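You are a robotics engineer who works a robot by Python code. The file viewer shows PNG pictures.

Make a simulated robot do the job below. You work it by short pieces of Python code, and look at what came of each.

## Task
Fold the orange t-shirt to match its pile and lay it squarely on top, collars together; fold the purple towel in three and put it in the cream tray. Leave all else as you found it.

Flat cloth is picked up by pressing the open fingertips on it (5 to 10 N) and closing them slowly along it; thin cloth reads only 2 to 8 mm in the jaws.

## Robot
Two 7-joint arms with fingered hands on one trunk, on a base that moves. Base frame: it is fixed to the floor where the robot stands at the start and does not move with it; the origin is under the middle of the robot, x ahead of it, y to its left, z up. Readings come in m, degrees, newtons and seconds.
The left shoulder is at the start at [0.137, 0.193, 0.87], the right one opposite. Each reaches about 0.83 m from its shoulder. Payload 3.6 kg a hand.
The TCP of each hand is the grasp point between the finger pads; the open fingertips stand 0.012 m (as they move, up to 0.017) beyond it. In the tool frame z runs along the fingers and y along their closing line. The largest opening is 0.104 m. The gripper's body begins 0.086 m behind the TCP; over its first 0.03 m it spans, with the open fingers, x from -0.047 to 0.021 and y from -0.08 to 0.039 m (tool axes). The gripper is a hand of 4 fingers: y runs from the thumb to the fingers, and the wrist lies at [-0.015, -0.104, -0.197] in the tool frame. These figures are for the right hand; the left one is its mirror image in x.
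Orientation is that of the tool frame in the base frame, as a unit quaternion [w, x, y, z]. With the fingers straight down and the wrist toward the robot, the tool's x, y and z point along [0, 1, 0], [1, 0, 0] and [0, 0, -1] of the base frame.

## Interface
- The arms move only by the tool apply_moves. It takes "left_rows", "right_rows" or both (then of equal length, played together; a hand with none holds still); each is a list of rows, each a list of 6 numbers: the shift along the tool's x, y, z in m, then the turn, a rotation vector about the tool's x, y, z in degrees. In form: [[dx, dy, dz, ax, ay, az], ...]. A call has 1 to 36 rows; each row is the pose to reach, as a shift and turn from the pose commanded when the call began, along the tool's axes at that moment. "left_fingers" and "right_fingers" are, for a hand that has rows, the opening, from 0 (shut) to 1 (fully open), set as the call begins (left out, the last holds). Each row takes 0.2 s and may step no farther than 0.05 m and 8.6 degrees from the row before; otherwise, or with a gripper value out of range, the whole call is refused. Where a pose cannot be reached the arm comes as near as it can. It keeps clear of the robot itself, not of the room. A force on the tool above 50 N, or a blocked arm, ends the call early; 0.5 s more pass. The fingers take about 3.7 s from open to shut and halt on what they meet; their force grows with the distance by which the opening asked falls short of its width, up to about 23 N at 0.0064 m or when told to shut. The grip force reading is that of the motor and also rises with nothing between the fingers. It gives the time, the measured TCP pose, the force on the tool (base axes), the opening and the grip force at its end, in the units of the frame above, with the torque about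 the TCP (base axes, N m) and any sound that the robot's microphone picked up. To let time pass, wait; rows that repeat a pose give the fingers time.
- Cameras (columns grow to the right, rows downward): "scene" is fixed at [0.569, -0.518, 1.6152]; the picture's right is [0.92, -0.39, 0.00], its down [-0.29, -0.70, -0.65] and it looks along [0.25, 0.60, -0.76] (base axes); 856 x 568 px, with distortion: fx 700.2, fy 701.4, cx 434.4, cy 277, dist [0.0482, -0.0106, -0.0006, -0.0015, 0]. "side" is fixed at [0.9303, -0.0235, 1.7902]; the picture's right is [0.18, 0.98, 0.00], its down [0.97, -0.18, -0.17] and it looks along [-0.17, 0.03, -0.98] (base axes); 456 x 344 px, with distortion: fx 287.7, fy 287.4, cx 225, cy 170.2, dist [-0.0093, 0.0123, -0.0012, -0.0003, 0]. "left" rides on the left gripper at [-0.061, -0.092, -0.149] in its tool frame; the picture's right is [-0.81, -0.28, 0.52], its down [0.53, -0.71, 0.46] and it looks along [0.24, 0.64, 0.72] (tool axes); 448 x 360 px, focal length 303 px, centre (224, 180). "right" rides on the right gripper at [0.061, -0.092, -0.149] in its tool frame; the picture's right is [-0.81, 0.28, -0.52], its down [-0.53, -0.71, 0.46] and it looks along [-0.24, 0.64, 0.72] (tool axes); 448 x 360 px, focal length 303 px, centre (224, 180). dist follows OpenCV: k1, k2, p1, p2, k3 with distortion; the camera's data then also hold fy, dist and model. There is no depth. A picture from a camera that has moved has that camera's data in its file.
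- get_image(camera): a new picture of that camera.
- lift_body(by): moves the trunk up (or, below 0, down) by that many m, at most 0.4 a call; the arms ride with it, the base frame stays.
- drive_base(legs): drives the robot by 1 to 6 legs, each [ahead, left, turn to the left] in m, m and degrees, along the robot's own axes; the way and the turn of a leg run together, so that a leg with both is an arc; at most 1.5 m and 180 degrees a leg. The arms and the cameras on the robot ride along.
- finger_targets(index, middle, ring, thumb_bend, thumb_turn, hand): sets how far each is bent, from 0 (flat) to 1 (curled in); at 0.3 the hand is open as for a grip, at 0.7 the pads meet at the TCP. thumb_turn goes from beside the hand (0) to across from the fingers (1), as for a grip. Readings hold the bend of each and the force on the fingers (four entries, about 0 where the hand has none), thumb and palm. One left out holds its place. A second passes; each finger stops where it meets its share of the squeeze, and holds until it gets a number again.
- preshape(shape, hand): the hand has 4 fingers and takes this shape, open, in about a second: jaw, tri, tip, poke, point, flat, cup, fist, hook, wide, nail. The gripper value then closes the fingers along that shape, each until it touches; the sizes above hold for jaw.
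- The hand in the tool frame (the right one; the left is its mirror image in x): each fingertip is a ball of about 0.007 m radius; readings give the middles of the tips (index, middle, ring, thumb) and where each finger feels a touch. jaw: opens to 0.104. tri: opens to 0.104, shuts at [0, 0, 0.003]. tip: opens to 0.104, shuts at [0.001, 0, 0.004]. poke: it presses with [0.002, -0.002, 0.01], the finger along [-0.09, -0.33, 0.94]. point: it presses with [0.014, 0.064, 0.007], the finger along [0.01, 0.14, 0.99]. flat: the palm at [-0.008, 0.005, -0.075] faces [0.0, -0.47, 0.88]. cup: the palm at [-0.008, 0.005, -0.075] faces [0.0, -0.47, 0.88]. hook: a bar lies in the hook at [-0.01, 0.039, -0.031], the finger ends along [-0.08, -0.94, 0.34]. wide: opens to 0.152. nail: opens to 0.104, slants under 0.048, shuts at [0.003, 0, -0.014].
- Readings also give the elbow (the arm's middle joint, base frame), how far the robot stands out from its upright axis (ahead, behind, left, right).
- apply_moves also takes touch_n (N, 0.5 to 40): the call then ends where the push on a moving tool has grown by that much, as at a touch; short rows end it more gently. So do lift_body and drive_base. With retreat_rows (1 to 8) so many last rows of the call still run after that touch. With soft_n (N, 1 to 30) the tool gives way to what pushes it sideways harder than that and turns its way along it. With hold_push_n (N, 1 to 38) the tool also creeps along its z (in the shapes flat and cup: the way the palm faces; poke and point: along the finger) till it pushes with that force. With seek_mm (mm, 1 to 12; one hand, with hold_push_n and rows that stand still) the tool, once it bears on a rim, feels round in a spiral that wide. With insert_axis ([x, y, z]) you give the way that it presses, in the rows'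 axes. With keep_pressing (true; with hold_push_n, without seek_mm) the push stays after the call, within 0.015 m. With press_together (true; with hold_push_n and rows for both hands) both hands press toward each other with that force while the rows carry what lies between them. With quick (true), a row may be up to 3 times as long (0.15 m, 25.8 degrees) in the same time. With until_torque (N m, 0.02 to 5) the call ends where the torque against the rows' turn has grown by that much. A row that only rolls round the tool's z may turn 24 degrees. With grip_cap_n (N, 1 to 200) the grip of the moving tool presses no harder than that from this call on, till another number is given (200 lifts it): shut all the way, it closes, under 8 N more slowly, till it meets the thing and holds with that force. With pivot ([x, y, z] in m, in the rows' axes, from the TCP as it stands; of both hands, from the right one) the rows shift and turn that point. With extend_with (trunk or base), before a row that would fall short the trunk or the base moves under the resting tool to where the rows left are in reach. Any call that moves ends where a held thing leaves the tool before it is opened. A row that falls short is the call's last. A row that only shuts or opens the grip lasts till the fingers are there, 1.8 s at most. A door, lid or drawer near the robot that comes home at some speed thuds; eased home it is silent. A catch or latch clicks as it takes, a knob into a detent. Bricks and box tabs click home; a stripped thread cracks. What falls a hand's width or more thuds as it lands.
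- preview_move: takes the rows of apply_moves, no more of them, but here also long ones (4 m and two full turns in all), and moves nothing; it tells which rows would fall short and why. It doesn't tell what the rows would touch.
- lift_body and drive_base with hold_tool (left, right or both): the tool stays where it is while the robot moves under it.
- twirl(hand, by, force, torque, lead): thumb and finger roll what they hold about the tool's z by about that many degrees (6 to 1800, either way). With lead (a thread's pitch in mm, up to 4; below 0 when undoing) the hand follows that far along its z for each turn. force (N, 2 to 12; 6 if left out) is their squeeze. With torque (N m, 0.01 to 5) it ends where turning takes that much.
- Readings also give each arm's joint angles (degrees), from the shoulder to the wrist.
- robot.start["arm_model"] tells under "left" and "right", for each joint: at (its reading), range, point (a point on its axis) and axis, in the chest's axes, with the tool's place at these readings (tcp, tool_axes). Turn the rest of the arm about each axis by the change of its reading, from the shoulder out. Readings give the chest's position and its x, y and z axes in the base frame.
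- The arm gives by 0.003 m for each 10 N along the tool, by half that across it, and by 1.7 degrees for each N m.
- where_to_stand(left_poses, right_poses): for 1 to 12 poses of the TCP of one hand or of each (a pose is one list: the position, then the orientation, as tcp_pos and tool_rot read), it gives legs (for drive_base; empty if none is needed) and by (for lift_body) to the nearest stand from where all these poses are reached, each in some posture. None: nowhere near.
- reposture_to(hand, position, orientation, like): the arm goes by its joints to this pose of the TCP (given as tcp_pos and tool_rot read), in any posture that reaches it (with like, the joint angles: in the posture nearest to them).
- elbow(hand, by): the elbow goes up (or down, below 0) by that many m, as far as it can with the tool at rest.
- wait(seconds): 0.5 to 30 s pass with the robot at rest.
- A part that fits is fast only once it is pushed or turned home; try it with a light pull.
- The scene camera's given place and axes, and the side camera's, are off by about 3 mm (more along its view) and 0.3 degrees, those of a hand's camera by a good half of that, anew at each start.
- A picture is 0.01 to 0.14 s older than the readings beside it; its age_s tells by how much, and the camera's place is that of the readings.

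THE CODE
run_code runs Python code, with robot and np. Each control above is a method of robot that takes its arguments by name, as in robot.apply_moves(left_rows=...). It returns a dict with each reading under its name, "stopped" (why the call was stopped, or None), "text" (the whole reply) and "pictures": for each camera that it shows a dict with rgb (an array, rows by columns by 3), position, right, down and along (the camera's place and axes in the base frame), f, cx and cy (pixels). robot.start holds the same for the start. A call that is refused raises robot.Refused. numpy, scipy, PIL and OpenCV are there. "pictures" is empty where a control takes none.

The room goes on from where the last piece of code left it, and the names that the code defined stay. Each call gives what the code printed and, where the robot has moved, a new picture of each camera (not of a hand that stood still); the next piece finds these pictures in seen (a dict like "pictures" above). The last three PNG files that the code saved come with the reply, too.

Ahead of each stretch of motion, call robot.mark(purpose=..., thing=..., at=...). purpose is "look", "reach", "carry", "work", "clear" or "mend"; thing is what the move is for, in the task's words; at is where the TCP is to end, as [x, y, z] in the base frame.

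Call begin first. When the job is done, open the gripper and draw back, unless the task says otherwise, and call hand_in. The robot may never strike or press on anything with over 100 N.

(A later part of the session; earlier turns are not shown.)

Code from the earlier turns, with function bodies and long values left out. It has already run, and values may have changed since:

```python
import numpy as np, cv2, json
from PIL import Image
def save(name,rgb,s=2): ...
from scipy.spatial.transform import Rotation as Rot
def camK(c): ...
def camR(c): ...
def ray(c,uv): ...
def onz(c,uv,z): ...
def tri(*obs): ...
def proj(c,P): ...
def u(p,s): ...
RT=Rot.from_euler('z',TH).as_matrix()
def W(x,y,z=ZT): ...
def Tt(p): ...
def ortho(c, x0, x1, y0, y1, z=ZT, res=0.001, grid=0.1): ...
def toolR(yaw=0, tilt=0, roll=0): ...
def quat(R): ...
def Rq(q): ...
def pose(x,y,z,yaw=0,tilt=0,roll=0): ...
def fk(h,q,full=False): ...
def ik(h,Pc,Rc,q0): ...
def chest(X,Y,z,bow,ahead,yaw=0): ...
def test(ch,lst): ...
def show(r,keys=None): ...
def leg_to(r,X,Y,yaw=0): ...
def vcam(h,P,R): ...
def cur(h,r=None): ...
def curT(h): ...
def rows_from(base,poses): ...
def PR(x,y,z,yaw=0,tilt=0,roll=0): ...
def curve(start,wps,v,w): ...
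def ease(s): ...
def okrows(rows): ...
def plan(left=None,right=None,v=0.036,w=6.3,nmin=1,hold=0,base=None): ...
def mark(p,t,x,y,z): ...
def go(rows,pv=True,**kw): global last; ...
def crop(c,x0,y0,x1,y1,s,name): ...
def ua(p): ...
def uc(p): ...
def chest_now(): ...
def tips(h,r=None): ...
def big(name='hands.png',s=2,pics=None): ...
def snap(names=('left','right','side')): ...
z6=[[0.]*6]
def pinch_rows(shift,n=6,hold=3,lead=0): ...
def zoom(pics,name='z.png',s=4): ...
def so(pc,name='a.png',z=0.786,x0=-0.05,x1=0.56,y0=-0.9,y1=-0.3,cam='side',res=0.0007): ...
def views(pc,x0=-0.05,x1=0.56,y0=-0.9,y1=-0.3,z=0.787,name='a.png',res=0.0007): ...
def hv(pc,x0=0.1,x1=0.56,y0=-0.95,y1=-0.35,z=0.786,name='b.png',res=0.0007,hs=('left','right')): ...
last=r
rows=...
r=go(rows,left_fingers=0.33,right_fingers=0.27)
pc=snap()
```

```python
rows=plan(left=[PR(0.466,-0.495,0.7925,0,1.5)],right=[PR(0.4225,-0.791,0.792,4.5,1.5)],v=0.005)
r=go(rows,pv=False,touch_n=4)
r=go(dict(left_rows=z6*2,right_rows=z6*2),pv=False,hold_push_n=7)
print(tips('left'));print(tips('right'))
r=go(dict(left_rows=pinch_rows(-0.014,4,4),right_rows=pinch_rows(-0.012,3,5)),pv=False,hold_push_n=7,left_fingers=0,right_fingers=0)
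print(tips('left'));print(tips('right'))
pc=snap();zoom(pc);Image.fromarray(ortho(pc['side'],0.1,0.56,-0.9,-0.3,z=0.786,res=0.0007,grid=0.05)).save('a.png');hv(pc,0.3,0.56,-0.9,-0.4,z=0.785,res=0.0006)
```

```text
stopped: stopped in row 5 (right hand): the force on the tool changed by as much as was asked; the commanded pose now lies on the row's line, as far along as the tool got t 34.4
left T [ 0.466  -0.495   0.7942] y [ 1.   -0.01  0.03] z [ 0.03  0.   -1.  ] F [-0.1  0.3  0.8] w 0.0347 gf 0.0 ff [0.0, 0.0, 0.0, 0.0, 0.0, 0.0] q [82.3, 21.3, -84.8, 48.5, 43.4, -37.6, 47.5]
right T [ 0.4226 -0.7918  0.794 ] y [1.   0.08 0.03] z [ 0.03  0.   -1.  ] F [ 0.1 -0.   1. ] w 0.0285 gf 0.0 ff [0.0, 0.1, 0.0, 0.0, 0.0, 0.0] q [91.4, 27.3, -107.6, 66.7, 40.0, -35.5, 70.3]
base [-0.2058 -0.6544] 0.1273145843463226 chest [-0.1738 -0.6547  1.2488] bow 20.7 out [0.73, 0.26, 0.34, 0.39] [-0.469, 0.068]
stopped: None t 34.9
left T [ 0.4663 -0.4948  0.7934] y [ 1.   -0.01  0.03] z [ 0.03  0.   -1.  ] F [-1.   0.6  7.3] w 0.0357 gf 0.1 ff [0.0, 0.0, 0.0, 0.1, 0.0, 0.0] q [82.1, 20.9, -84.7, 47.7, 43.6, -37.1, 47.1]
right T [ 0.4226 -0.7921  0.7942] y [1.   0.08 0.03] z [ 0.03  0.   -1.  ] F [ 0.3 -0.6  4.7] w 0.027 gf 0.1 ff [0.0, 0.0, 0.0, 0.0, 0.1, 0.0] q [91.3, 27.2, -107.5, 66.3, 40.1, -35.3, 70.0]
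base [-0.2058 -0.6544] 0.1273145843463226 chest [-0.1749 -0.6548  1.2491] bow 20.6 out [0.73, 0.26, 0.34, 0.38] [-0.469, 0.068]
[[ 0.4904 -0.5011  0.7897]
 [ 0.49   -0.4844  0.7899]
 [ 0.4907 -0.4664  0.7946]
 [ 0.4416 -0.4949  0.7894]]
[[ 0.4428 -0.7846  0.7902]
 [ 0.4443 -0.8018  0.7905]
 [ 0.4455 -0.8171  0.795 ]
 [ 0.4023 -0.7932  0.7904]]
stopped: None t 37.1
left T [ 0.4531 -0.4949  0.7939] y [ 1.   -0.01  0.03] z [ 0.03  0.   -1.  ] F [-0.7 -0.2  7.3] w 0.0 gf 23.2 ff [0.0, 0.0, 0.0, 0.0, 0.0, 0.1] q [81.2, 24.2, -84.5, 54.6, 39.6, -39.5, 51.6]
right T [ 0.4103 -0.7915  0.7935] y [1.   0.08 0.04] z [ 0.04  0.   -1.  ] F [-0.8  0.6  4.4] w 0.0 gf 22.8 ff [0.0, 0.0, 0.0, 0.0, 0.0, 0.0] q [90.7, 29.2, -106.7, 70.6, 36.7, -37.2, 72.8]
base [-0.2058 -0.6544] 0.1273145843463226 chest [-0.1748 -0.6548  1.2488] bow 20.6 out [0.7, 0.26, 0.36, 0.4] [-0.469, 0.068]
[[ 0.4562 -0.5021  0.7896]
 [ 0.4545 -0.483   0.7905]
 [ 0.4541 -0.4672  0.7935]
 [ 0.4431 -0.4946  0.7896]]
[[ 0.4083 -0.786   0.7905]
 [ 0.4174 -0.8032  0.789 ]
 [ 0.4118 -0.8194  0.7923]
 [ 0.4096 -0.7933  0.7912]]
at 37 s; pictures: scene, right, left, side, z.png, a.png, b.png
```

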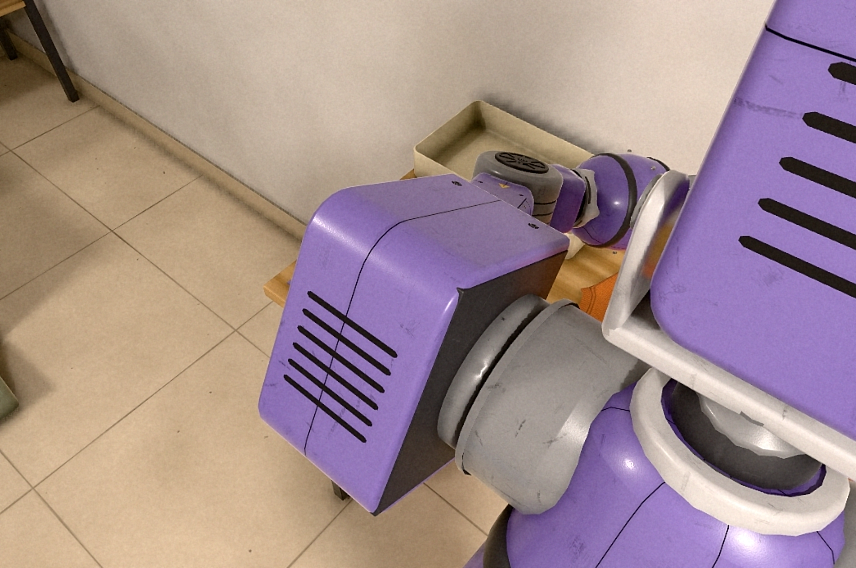

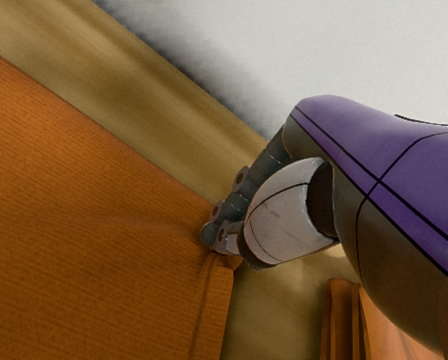

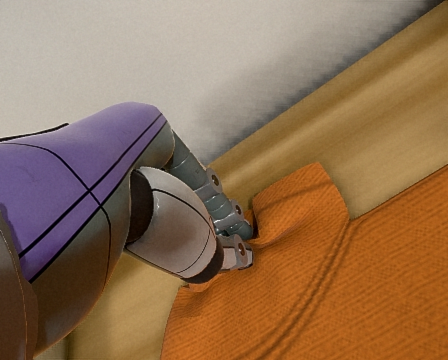

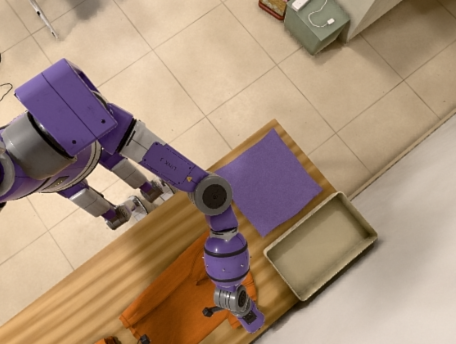

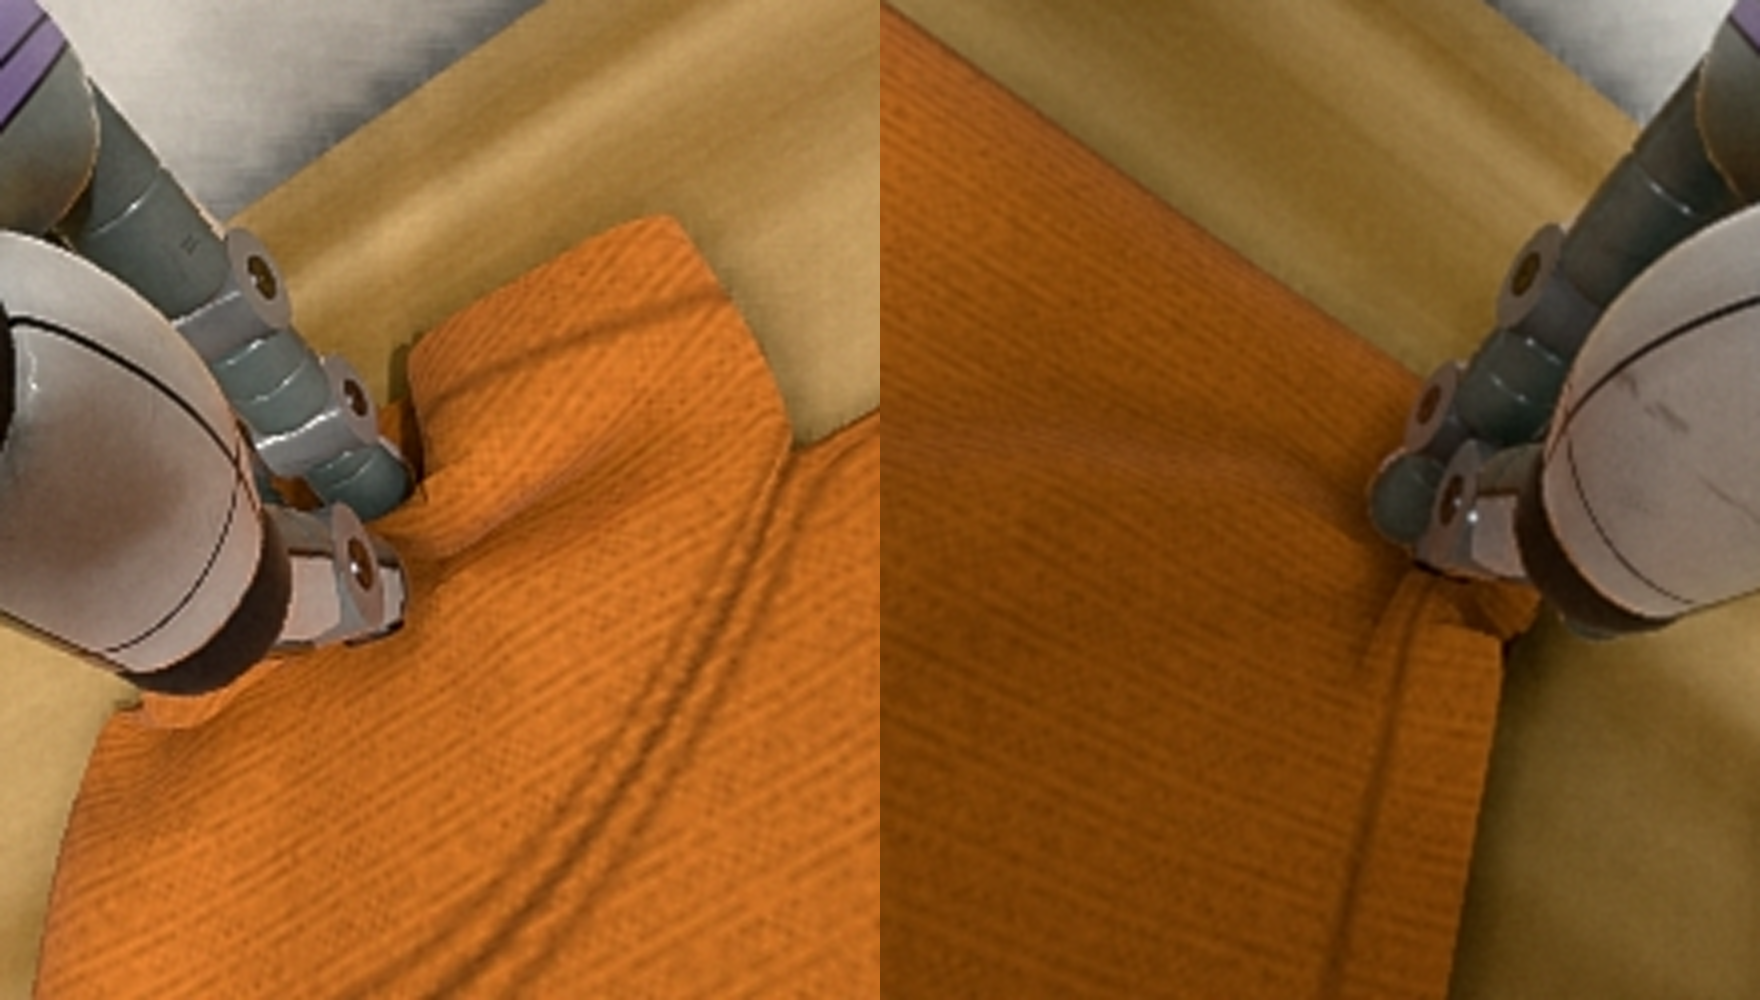

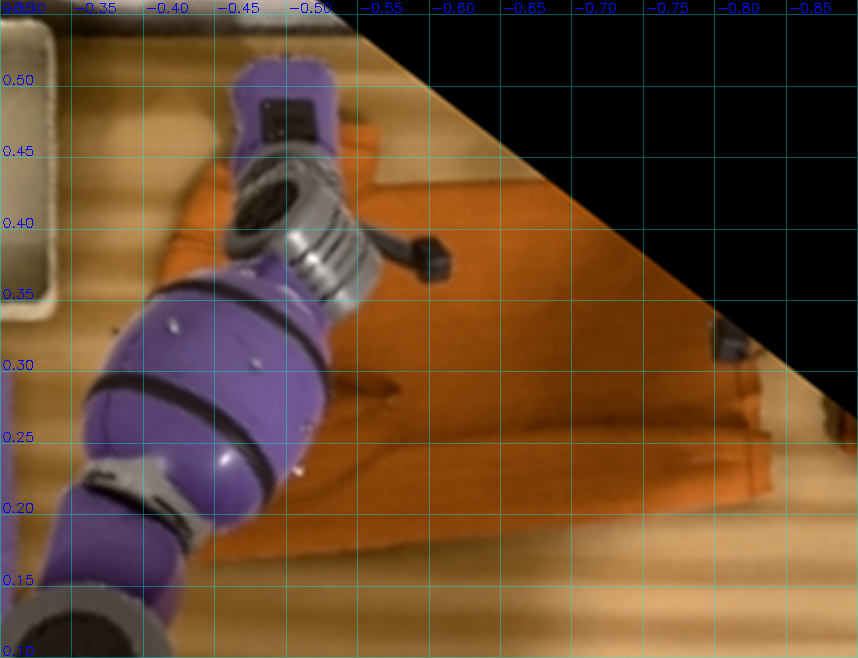

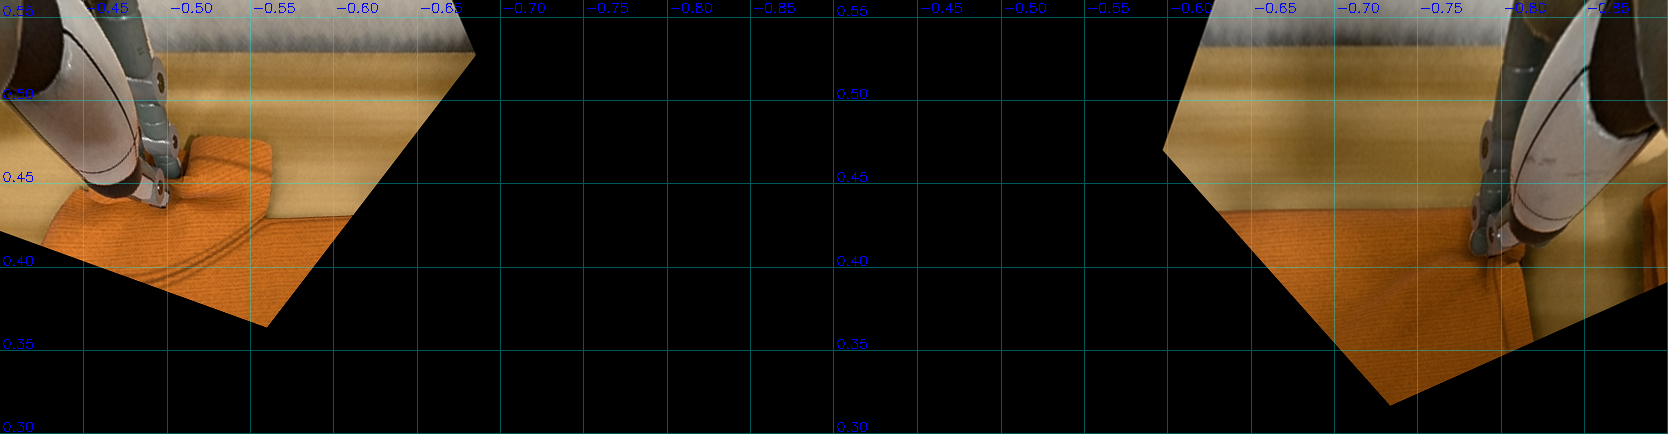

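```python
mark('work','orange t-shirt',0.25,-0.51,0.83)
rows=plan(left=[PR(0.43,-0.497,0.83,1,6),PR(0.395,-0.50,0.862,2,13)],
          right=[PR(0.402,-0.792,0.81,4.5,6),PR(0.388,-0.793,0.826,4.5,13)],v=0.02,w=4)
r=go(rows)
pc=snap();zoom(pc);Image.fromarray(ortho(pc['side'],0.1,0.56,-0.9,-0.3,z=0.786,res=0.0007,grid=0.05)).save('a.png')
```

```text
stopped: None t 39.1
left T [ 0.3948 -0.4995  0.8578] y [0.97 0.04 0.23] z [ 0.23  0.   -0.97] F [ 0.3  0.1 -0.2] w 0.0 gf 22.9 ff [0.0, 0.0, 0.1, 0.0, 0.0, 0.0] q [76.3, 40.1, -81.4, 92.3, 13.3, -55.3, 76.9]
right T [ 0.3886 -0.7937  0.8234] y [0.97 0.07 0.22] z [ 0.22  0.02 -0.98] F [ 0.1 -0.2  0. ] w 0.0 gf 23.1 ff [0.0, 0.1, 0.0, 0.1, 0.0, 0.0] q [86.0, 38.2, -101.1, 88.1, 11.7, -45.5, 88.1]
base [-0.2058 -0.6544] 0.1273145843463226 chest [-0.1738 -0.6548  1.2495] bow 20.6 out [0.63, 0.26, 0.44, 0.44] [-0.469, 0.068]
at 39 s; pictures: scene, right, left, side, z.png, a.png
```

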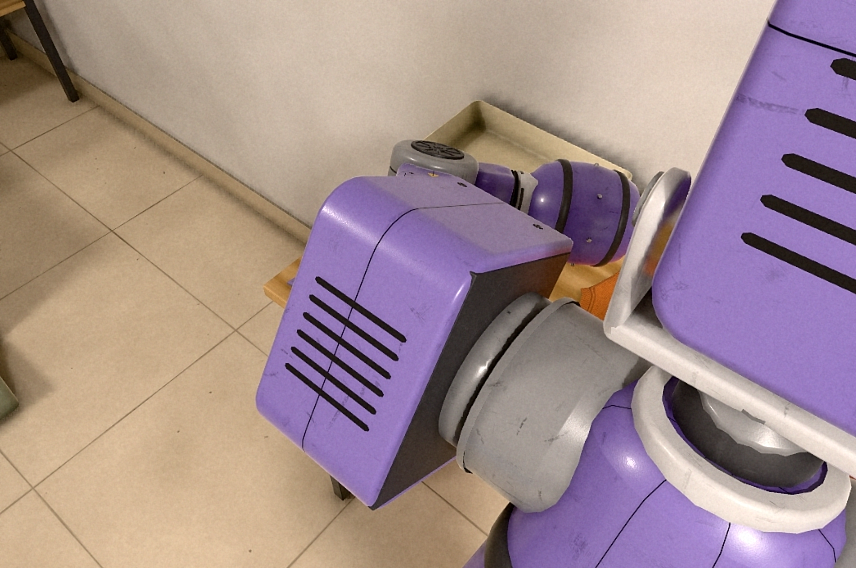

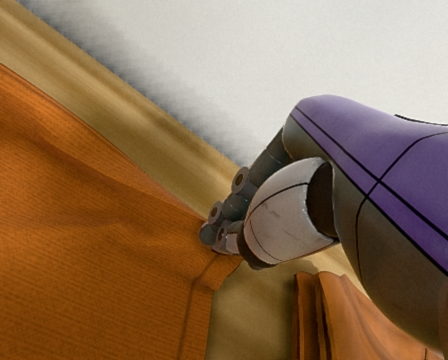

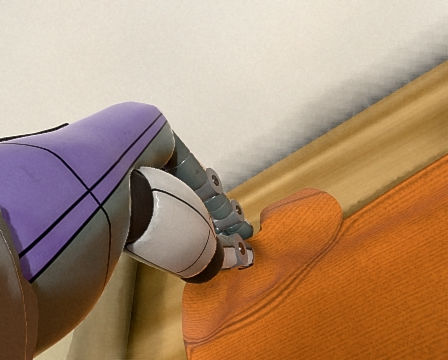

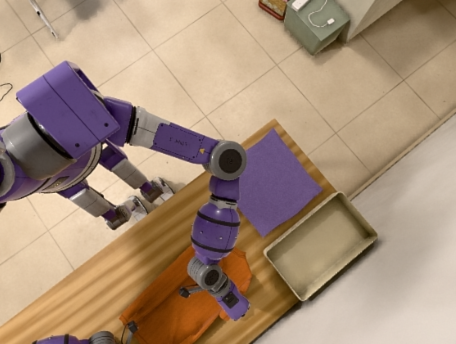

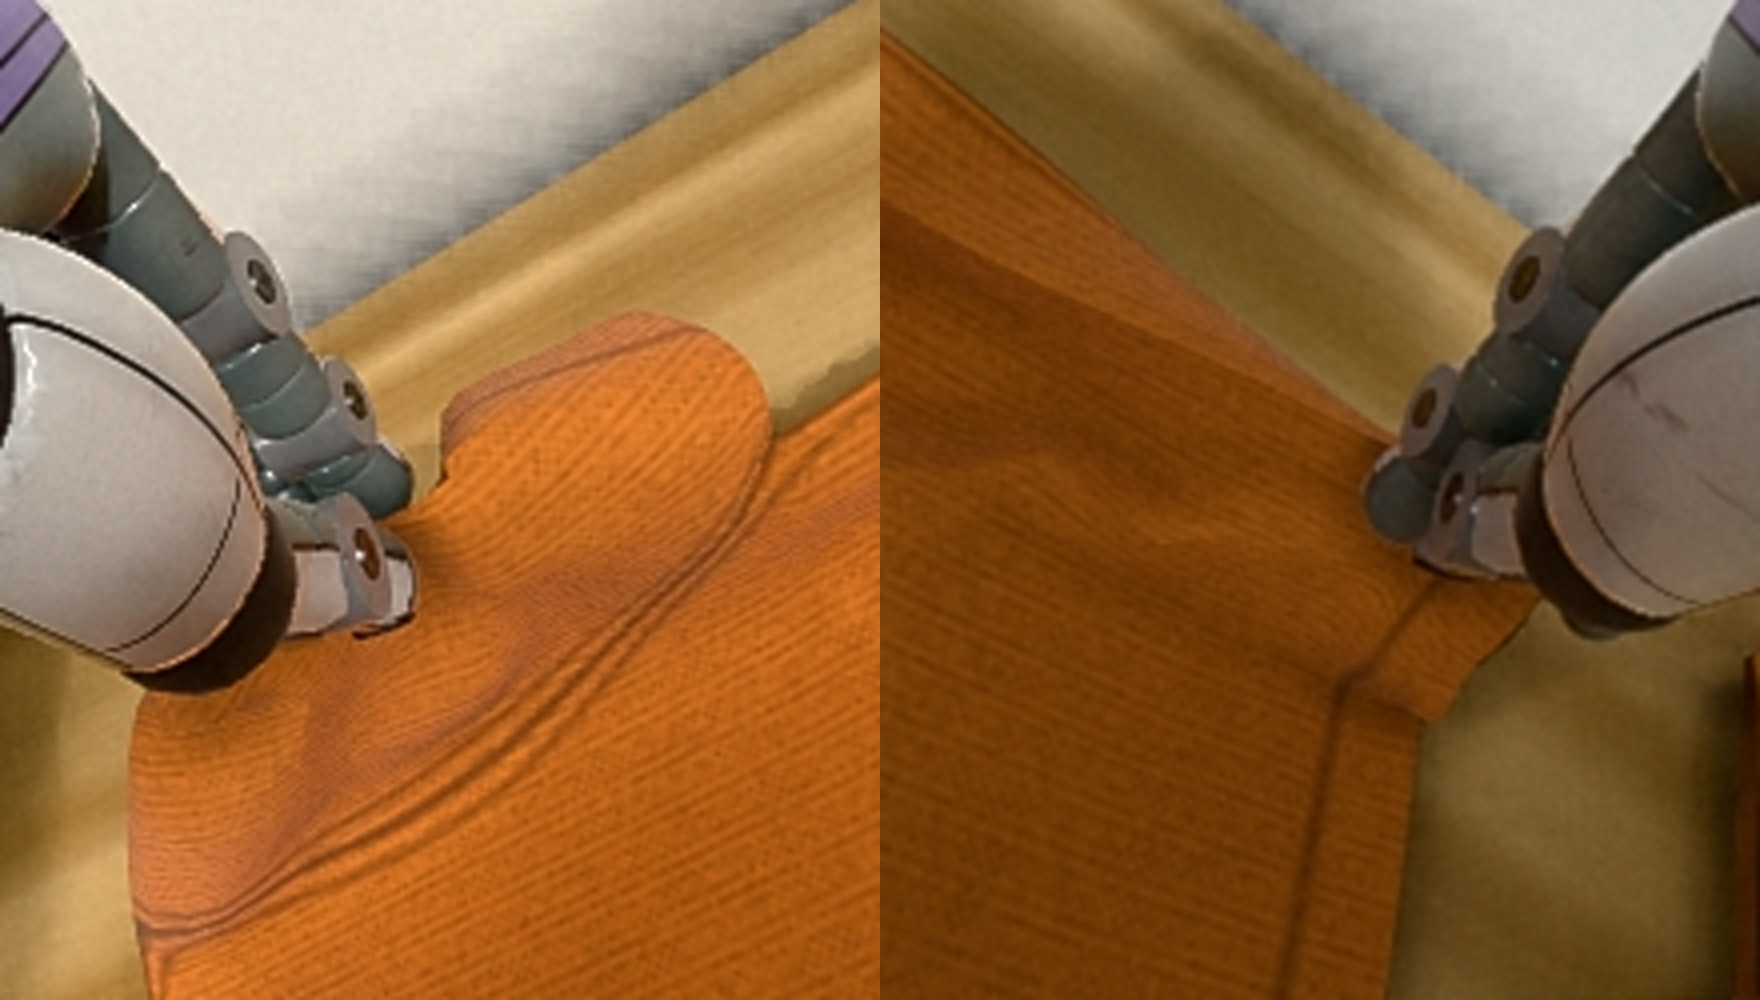

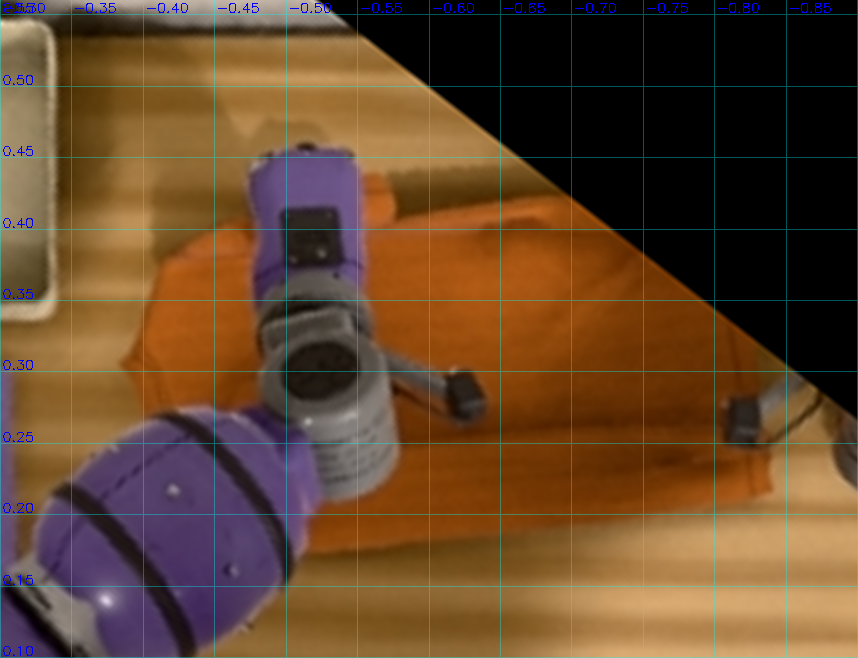

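```python
rows=plan(left=[PR(0.35,-0.502,0.884,3,20),PR(0.298,-0.505,0.874,4,27),PR(0.256,-0.508,0.832,4.5,33)],
          right=[PR(0.372,-0.797,0.842,4.5,20),PR(0.357,-0.799,0.84,4.5,27),PR(0.349,-0.799,0.82,4.5,33)],v=0.022,w=4)
r=go(rows)
pc=snap();views(pc,0.1,0.56)
```

```text
stopped: None t 41.4
left T [ 0.2553 -0.5087  0.8322] y [0.84 0.07 0.54] z [ 0.54  0.05 -0.84] F [ 0.   0.1 -0.1] w 0.0 gf 22.9 ff [0.0, 0.1, 0.0, 0.0, 0.0, 0.0] q [53.4, 46.7, -86.5, 114.7, -35.9, -75.0, 102.1]
right T [ 0.3491 -0.7995  0.8199] y [0.84 0.07 0.55] z [ 0.54  0.04 -0.84] F [-0.1 -0.   0.1] w 0.0 gf 23.6 ff [0.0, 0.1, 0.0, 0.0, 0.1, 0.0] q [70.5, 43.6, -97.3, 96.8, -31.5, -55.1, 111.7]
base [-0.2058 -0.6544] 0.1273145843463226 chest [-0.1739 -0.6548  1.2496] bow 20.6 out [0.58, 0.26, 0.46, 0.46] [-0.469, 0.068]
at 42 s; pictures: scene, right, left, side, a.png, hands.png
```

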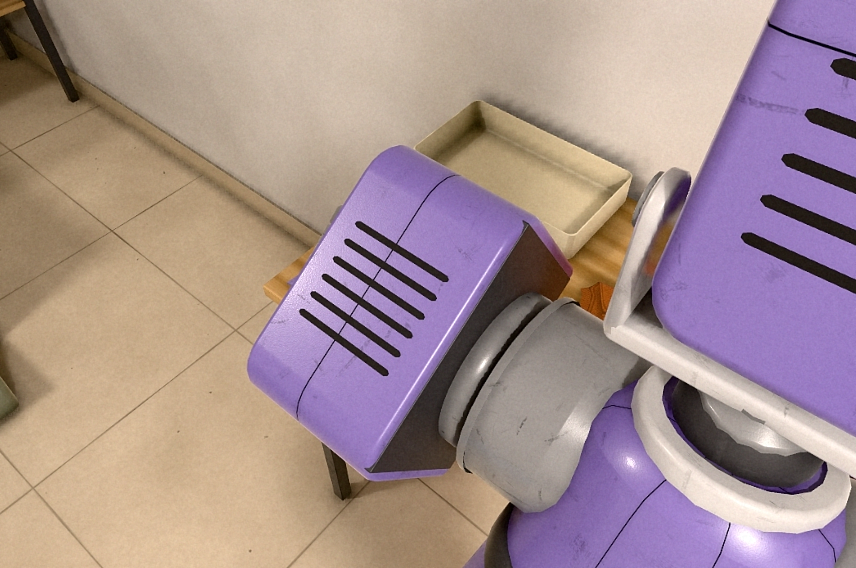

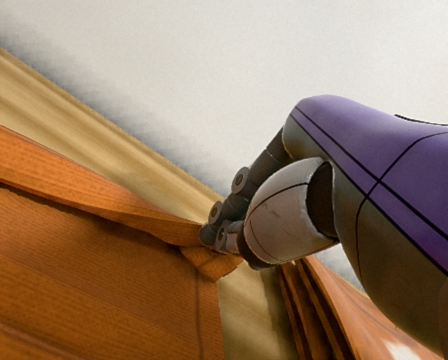

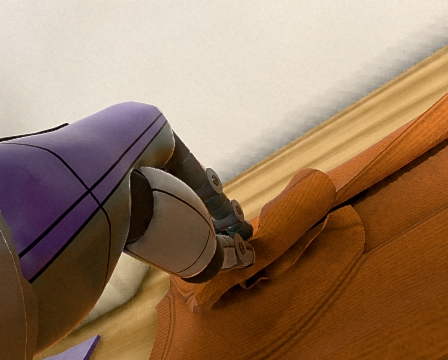

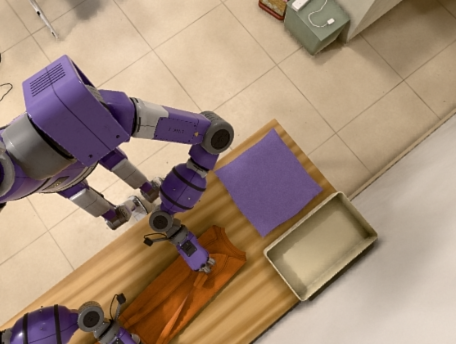

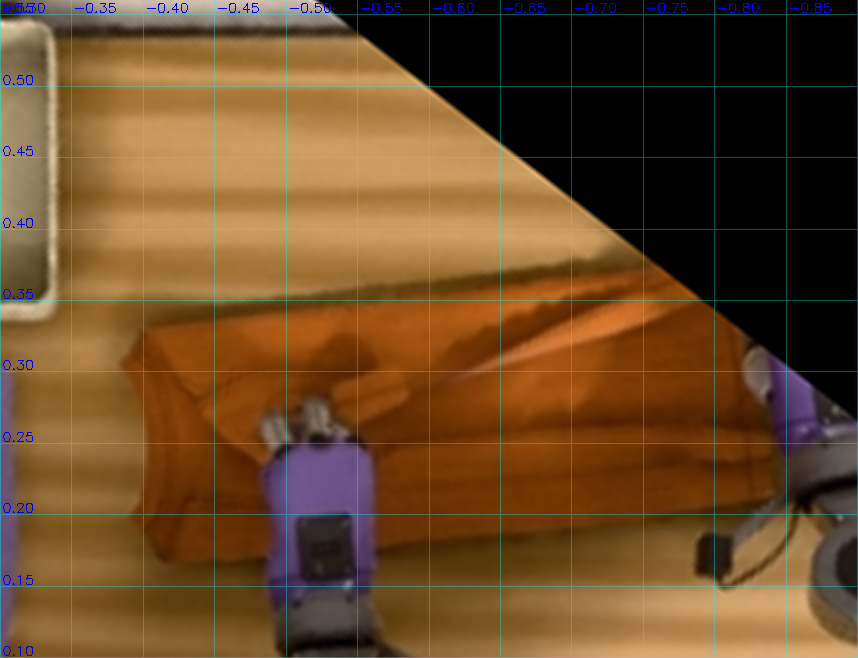

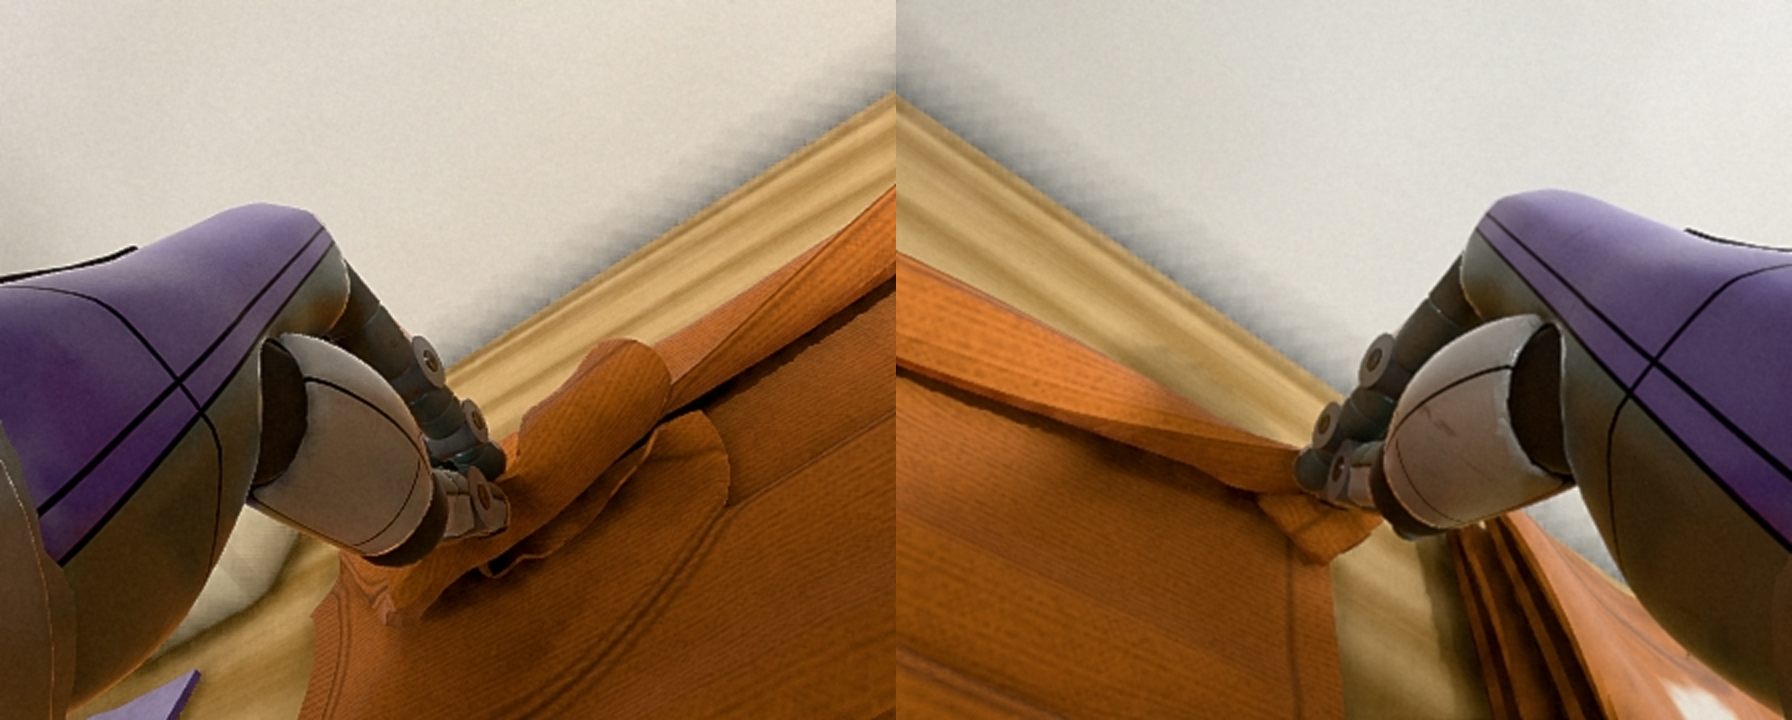

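```python
rows=plan(left=[PR(0.259,-0.508,0.821,4.5,34)],right=[PR(0.347,-0.799,0.812,4.5,35)],v=0.006,w=4)
r=go(rows,pv=False)
mark('clear','orange t-shirt',0.20,-0.51,0.90)
def rel_rows(dy=0.012,n=3,back=0.06,m=4):
    return [[0,dy*(i+1)/n,0,0,0,0] for i in range(n)]+[[0,dy,0,0,0,0]]+[[0,dy,-back*ease((i+1)/m),0,0,0] for i in range(m)]
r=go(dict(left_rows=rel_rows(),right_rows=rel_rows()),pv=False,left_fingers=0.33,right_fingers=0.33)
pc=snap();views(pc,0.1,0.56)
```

```text
stopped: None t 42.4
left T [ 0.2591 -0.5071  0.8209] y [0.83 0.06 0.56] z [ 0.55  0.05 -0.83] F [ 0.1 -0.   0.4] w 0.0 gf 23.1 ff [0.1, 0.0, 0.0, 0.0, 0.0, 0.1] q [53.7, 46.1, -88.1, 111.8, -38.0, -73.9, 105.0]
right T [ 0.3468 -0.7993  0.8122] y [0.82 0.07 0.58] z [ 0.57  0.04 -0.82] F [-0.1 -0.   0.3] w 0.0 gf 22.7 ff [0.0, 0.0, 0.0, 0.0, 0.0, 0.1] q [68.7, 42.9, -97.2, 95.3, -36.0, -56.1, 114.0]
base [-0.2058 -0.6544] 0.1273145843463226 chest [-0.1736 -0.6547  1.2488] bow 20.7 out [0.58, 0.26, 0.46, 0.45] [-0.469, 0.068]
stopped: None t 44.5
left T [ 0.2356 -0.509   0.8779] y [0.83 0.06 0.56] z [ 0.55  0.05 -0.83] F [0.  0.2 0. ] w 0.0338 gf 0.0 ff [0.0, 0.0, 0.0, 0.1, 0.0, 0.0] q [55.1, 50.6, -87.4, 125.5, -34.6, -80.7, 98.5]
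right T [ 0.3223 -0.8011  0.8685] y [0.82 0.07 0.58] z [ 0.57  0.04 -0.82] F [-0.1 -0.4  0.1] w 0.0347 gf 0.1 ff [0.0, 0.1, 0.1, 0.0, 0.1, 0.0] q [72.3, 49.6, -97.5, 110.2, -30.1, -61.8, 107.0]
base [-0.2058 -0.6544] 0.1273145843463226 chest [-0.1741 -0.6547  1.2499] bow 20.5 out [0.56, 0.26, 0.48, 0.48] [-0.469, 0.068]
at 44 s; pictures: scene, right, left, side, a.png, hands.png
```

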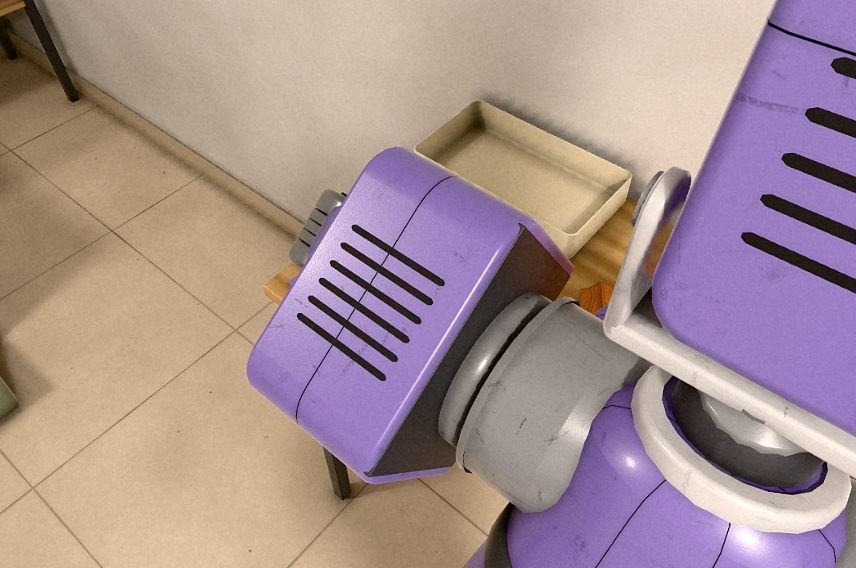

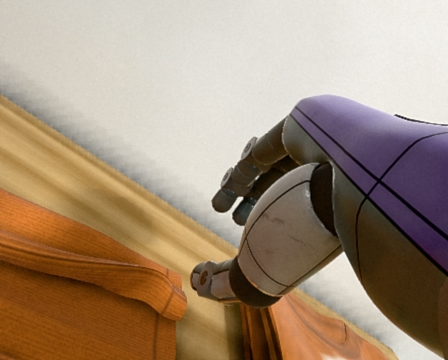

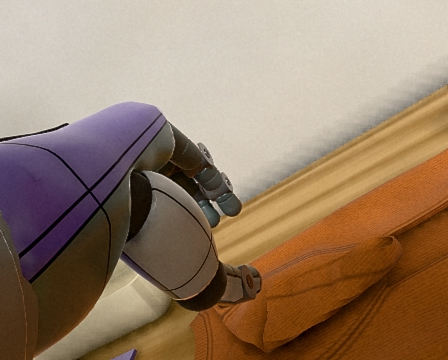

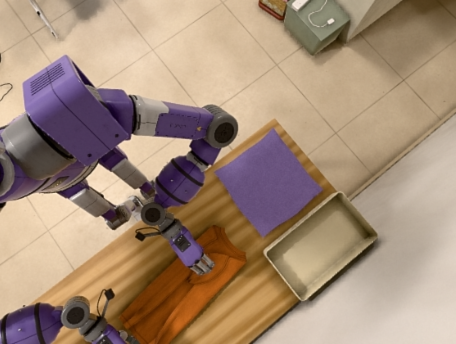

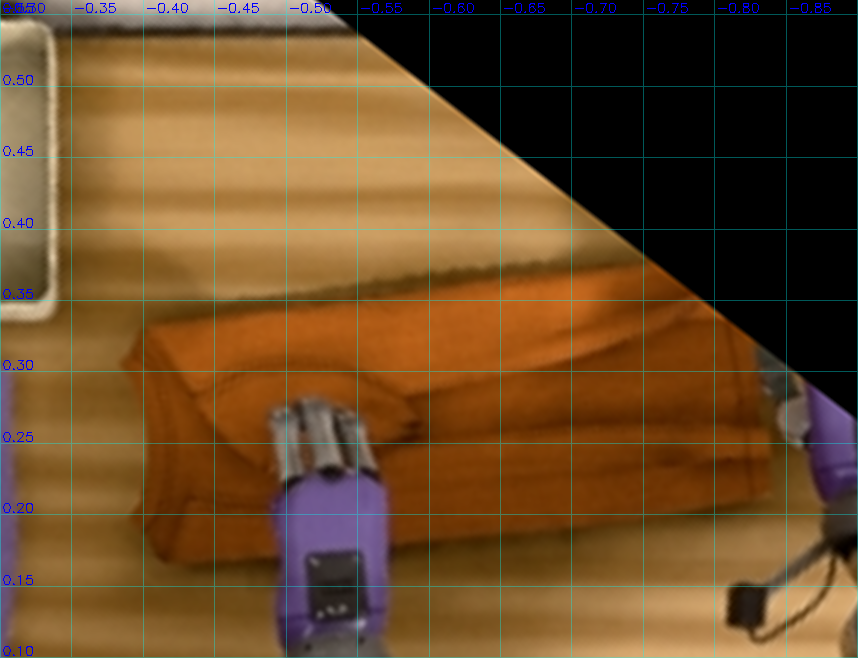

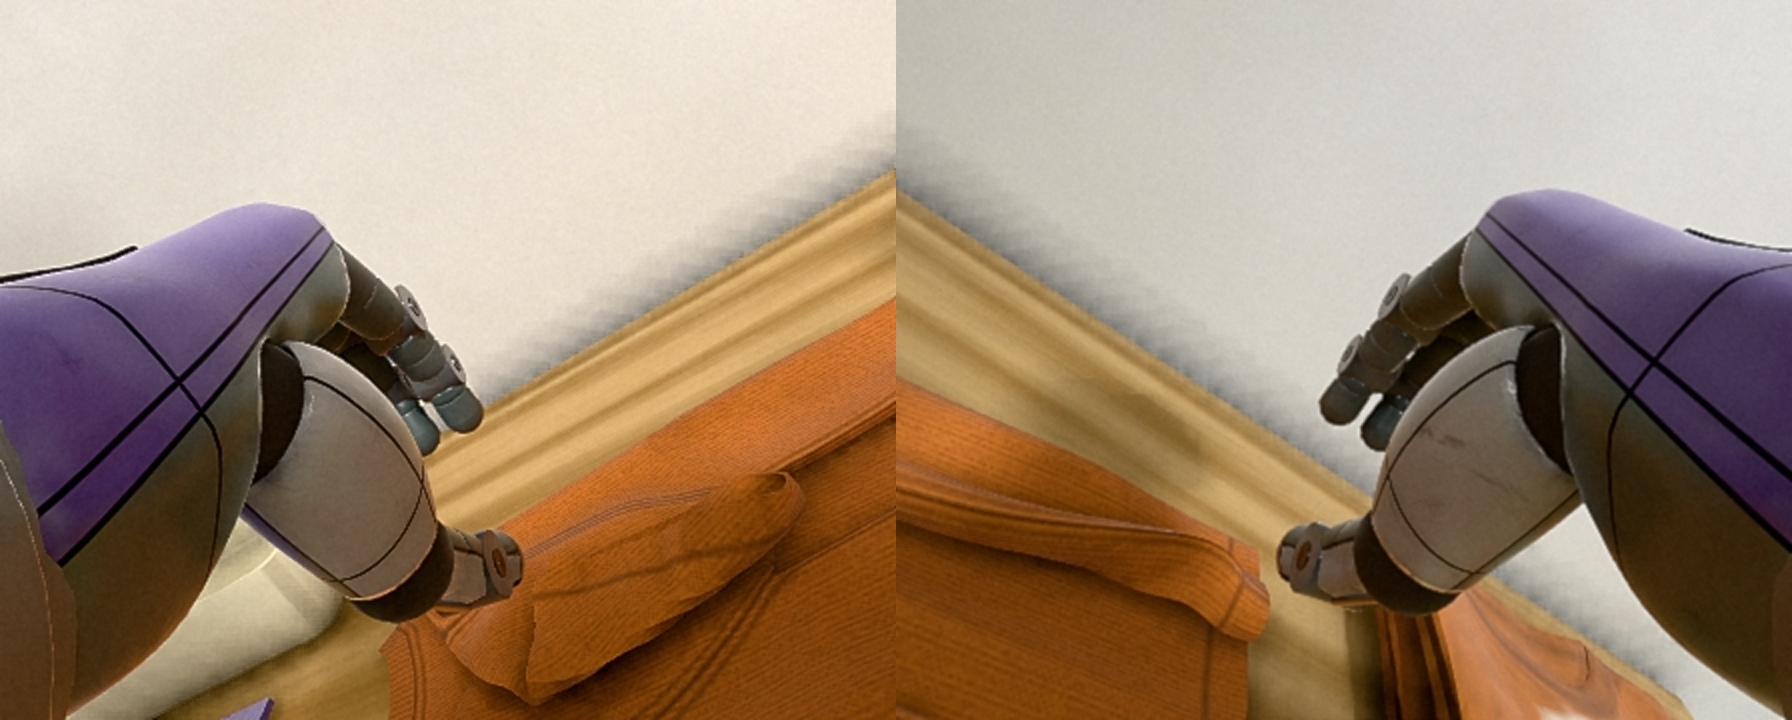

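```python
ANG=6.2
Cc=np.array([0.2515,-0.3885]);dd=np.array([np.sin(np.radians(ANG)),-np.cos(np.radians(ANG))]);aa=np.array([np.cos(np.radians(ANG)),np.sin(np.radians(ANG))])
def ST(s,t): return tuple(float(v) for v in Cc+s*dd+t*aa)
def handpts(h,P,R):
    sx=1 if h=='right' else -1
    L=[((-0.011,0.02,0),0.022),((-0.011,0.035,-0.04),0.03),((-0.012,0.01,-0.09),0.036),((-0.012,-0.04,-0.11),0.04),((0,-0.04,-0.05),0.02),((-0.015,-0.07,-0.15),0.04),((-0.015,-0.104,-0.197),0.06),((0.061,-0.092,-0.149),0.022)]
    return [(P+R@np.array([sx*p[0],p[1],p[2]]),r) for p,r in L]
def armpts(h,P,R,ch,q0):
    q,e,m,pts=ik(h,ch[1].T@(P-ch[0]),ch[1].T@R,q0)
    el=ch[1]@pts[3]+ch[0];wr=ch[1]@pts[5]+ch[0]
    return q,e,m,handpts(h,P,R)+[(el+(wr-el)*f,rr) for f,rr in ((0,0.05),(0.3,0.05),(0.6,0.07))]
def test2(ch,seq):
    ql=np.array(last['left_joint angles']);qr=np.array(last['right_joint angles'])
    for l,r_ in seq:
        ql,el,ml,A=armpts('left',*PR(*l),ch,ql);qr,er,mr,B=armpts('right',*PR(*r_),ch,qr)
        c=min((np.linalg.norm(a-b)-ra-rb,i,j) for i,(a,ra) in enumerate(A) for j,(b,rb) in enumerate(B))
        print('L',np.round(ql),'%.3f %2.0f'%(el,ml),'R',np.round(qr),'%.3f %2.0f'%(er,mr),'clear %.3f'%c[0],c[1:])
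seq=[]
for s,z,tl,tr in [(0.41,0.795,0,0),(0.36,0.90,8,-10),(0.23,0.96,15,-20),(0.12,0.91,20,-30),(0.06,0.83,20,-35)]:
    seq.append((ST(s,0.058)+(z,-84,tl),ST(s,-0.066)+(z,96,tr)))
test2(chest_now(),seq)
print('transfer grasp')
for X,Y,yw in [(-0.206,-0.654,0),(-0.22,-0.5,-25),(-0.2,-0.45,-35)]:
    test2(chest(X,Y,1.249,20.7,0.032,yw),[(ST(0.2,0.06)+(z,-84-12,0),ST(0.2,-0.06)+(z,-84+12,0)) for z in (0.795,1.05)])
```

```text
L [ 82. -16. -65.  12.  90. -52. -74.] 0.007  7 R [ 80.  47. -91.  84. -70.  49. 103.] 0.000 56 clear 0.053 (2, 3)
L [ 80.  10. -65.  59.  89. -58. -52.] 0.000 33 R [ 89.  45. -85. 102. -89.  62. 136.] 0.000 36 clear 0.053 (2, 3)
L [ 75.  31. -52.  78.  98. -66. -56.] 0.000 49 R [101.  21. -90.  99. -94.  72. 162.] 0.000 10 clear 0.051 (7, 2)
L [ 63.  38. -39.  70. 106. -74. -77.] 0.000 41 R [  96.   -6.  -93.   74. -102.   78.  165.] 0.000  7 clear 0.047 (7, 2)
L [ 61.  34. -34.  50. 105. -80. -96.] 0.000 35 R [  83.  -23.  -90.   47. -116.   78.  156.] 0.008  0 clear 0.017 (10, 6)
transfer grasp
L [ 84.  21. -89.  48. -63.  58.  94.] 0.000 44 R [  77.   -9.  -95.   66.   41. -110.  151.] 0.000  5 clear -0.008 (10, 6)
L [110.  33. -87.  74. -60.  72. 120.] 0.000 43 R [ 133.  -10. -112.   88.  103. -102.  161.] 0.000 11 clear -0.005 (7, 7)
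L [ 85.  40. -95.  67. -63.  39. 115.] 0.000 52 R [  68.  -10.  -85.   69.   15. -106.  122.] 0.000  9 clear -0.005 (7, 7)
L [110.  51. -87.  89. -69.  61. 141.] 0.000 31 R [ 129.  -10. -106.   90.   86. -101.  142.] 0.000 13 clear -0.005 (7, 7)
L [ 83.  49. -94.  78. -72.  32. 129.] 0.000 43 R [  62.  -10.  -82.   72.    6. -104.  112.] 0.000 11 clear -0.005 (7, 7)
L [107.  61. -84.  99. -75.  59. 153.] 0.000 19 R [ 128.  -10. -104.   93.   81. -100.  137.] 0.000 13 clear -0.005 (7, 7)
at 44 s; pictures: none, as the robot has not moved
```

```python
import time
def PRf(x,y,z,yaw,toe,tilt):
    # heading yaw, toed by toe about the tool's own z, whole tilted about the horizontal cross axis
    return W(x,y,z),toolR(yaw,tilt)@Rot.from_euler('z',-toe,degrees=True).as_matrix()
def test3(ch,seq,verbose=True,q=None):
    ql=np.array(last['left_joint angles']);qr=np.array(last['right_joint angles'])
    if q: ql,qr=q
    worst=[0,99,99]
    for l,r_ in seq:
        ql,el,ml,A=armpts('left',*l,ch,ql);qr,er,mr,B=armpts('right',*r_,ch,qr)
        c=min((np.linalg.norm(a-b)-ra-rb,i,j) for i,(a,ra) in enumerate(A) for j,(b,rb) in enumerate(B))
        worst=[max(worst[0],el,er),min(worst[1],ml,mr),min(worst[2],c[0])]
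        if verbose: print('L',np.round(ql),'%.3f %2.0f'%(el,ml),'R',np.round(qr),'%.3f %2.0f'%(er,mr),'clear %.3f'%c[0],c[1:])
    return np.round(worst,3)
print(RT.T@PRf(0,0,0,-84,20,0)[1][:,1])
t0=time.time()
fold=[(0.41,0.795,0),(0.23,0.96,15),(0.06,0.83,20)]
seqA=[(PRf(*ST(s,0.06),z,-84,-15,tl),PRf(*ST(s,-0.062),z,-84,30,tl)) for s,z,tl in fold]
for X,Y,yw in [(-0.2,-0.5,-25),(-0.2,-0.4,-35),(-0.2,-0.3,-45),(-0.22,-0.3,-30)]:
    for zc,bow,ah in [(1.249,20.7,0.032),(1.15,27,0.055)]:
        print(X,Y,yw,zc);test3(chest(X,Y,zc,bow,ah,yw),seqA)
print(time.time()-t0)
```

```text
[ 0.4384 -0.8988  0.    ]
-0.2 -0.5 -25 1.249
L [ 85.  -6. -75.  11. 107. -51. -76.] 0.015  9 R [ 67.  24. -76.  89.  13. -86.  94.] 0.000 29 clear 0.036 (7, 7)
L [ 96.  11. -38.   2.  94. -87. -97.] 0.088  0 R [ 115.   -9. -114.   99.   62. -107.  136.] 0.000  8 clear 0.009 (8, 6)
L [  73.   29.  -14.    2.   88.  -93. -127.] 0.069  0 R [  48.  -23.  -86.   69.  -24. -115.   98.] 0.035  0 clear 0.029 (8, 6)
-0.2 -0.5 -25 1.15
L [ 89.   8. -57.  49.  77. -64. -48.] 0.000 31 R [ 97.  30. -94. 107.  34. -94. 109.] 0.000 21 clear 0.036 (7, 7)
L [ 83.  50. -45. 101.  98. -66. -38.] 0.000 43 R [ 141.   -9. -110.  106.   80. -104.  137.] 0.000 11 clear 0.036 (7, 7)
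L [ 31.  62.  -8. 100. 113. -64. -76.] 0.000 44 R [ 105.  -23. -108.   90.   52. -115.  136.] 0.055  0 clear 0.022 (10, 7)
-0.2 -0.4 -35 1.249
L [ 87.  -3. -84.  11. 115. -44. -70.] 0.036  9 R [ 71.  19. -74.  73.  17. -71.  80.] 0.000 42 clear 0.036 (7, 7)
L [ 96.  11. -41.   2.  96. -79. -91.] 0.087  0 R [ 111.   -1. -111.  100.   48. -103.  121.] 0.000 12 clear 0.029 (8, 6)
L [  71.   29.  -10.    2.   90.  -88. -123.] 0.086  0 R [  53.  -23.  -90.   68.  -20. -113.   94.] 0.003  0 clear 0.036 (7, 7)
-0.2 -0.4 -35 1.15
L [ 95.  -1. -47.  24.  73. -61. -56.] 0.000 22 R [ 93.  27. -84.  93.  31. -83.  88.] 0.000 32 clear 0.036 (7, 7)
L [ 82.  50. -44. 100.  90. -63. -29.] 0.000 44 R [ 137.   -2. -108.  108.   67. -102.  124.] 0.000 13 clear 0.036 (7, 7)
L [ 23.  64.  -6. 107. 109. -51. -66.] 0.000 37 R [ 106.  -23. -110.   92.   47. -115.  130.] 0.028  0 clear 0.036 (7, 7)
-0.2 -0.3 -45 1.249
L [ 88.   0. -84.  11. 114. -38. -63.] 0.064  9 R [ 79.   4. -73.  41.  26. -51.  61.] 0.000 27 clear 0.036 (7, 7)
L [ 97.  13. -41.   2.  95. -71. -85.] 0.077  0 R [100.   4. -99.  94.  31. -97.  99.] 0.000 18 clear 0.036 (7, 7)
L [  71.   28.   -6.    2.   90.  -81. -119.] 0.093  0 R [ 44. -18. -77.  75. -37. -99.  76.] 0.000  5 clear 0.036 (7, 7)
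-0.2 -0.3 -45 1.15
L [100.  -0. -58.  11.  86. -52. -56.] 0.024  9 R [ 92.  16. -76.  69.  32. -70.  67.] 0.000 39 clear 0.036 (7, 7)
L [ 87.  51. -50.  95.  87. -57. -23.] 0.000 49 R [ 128.    4. -103.  103.   53.  -97.  106.] 0.000 18 clear 0.036 (7, 7)
L [ 23.  68.  -9. 110. 103. -39. -54.] 0.000 34 R [ 103.  -23. -110.   91.   37. -115.  119.] 0.000  0 clear 0.036 (7, 7)
-0.22 -0.3 -30 1.249
L [ 87. -13. -82.  11. 106. -36. -63.] 0.112  9 R [ 74.  25. -69.  58.  25. -58.  69.] 0.000 48 clear 0.036 (7, 7)
L [ 98.  -3. -42.   2.  93. -65. -84.] 0.035  0 R [ 105.   19. -103.  102.   36. -100.  107.] 0.000 15 clear 0.036 (7, 7)
L [  79.   13.  -16.    2.   87.  -75. -115.] 0.060  0 R [  60.   -6.  -84.   80.  -15. -111.   92.] 0.000  4 clear 0.036 (7, 7)
-0.22 -0.3 -30 1.15
L [101. -14. -70.  11.  94. -47. -57.] 0.071  9 R [ 90.  36. -75.  81.  33. -73.  74.] 0.000 42 clear 0.036 (7, 7)
L [ 97.  26. -58.  74.  89. -60. -34.] 0.000 49 R [ 131.   20. -108.  111.   55. -100.  112.] 0.000 15 clear 0.036 (7, 7)
L [ 59.  48. -36.  96.  95. -53. -54.] 0.000 48 R [ 115.  -13. -117.   97.   54. -110.  134.] 0.000  5 clear 0.036 (7, 7)
2.2987449169158936
at 44 s; pictures: none, as the robot has not moved
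```

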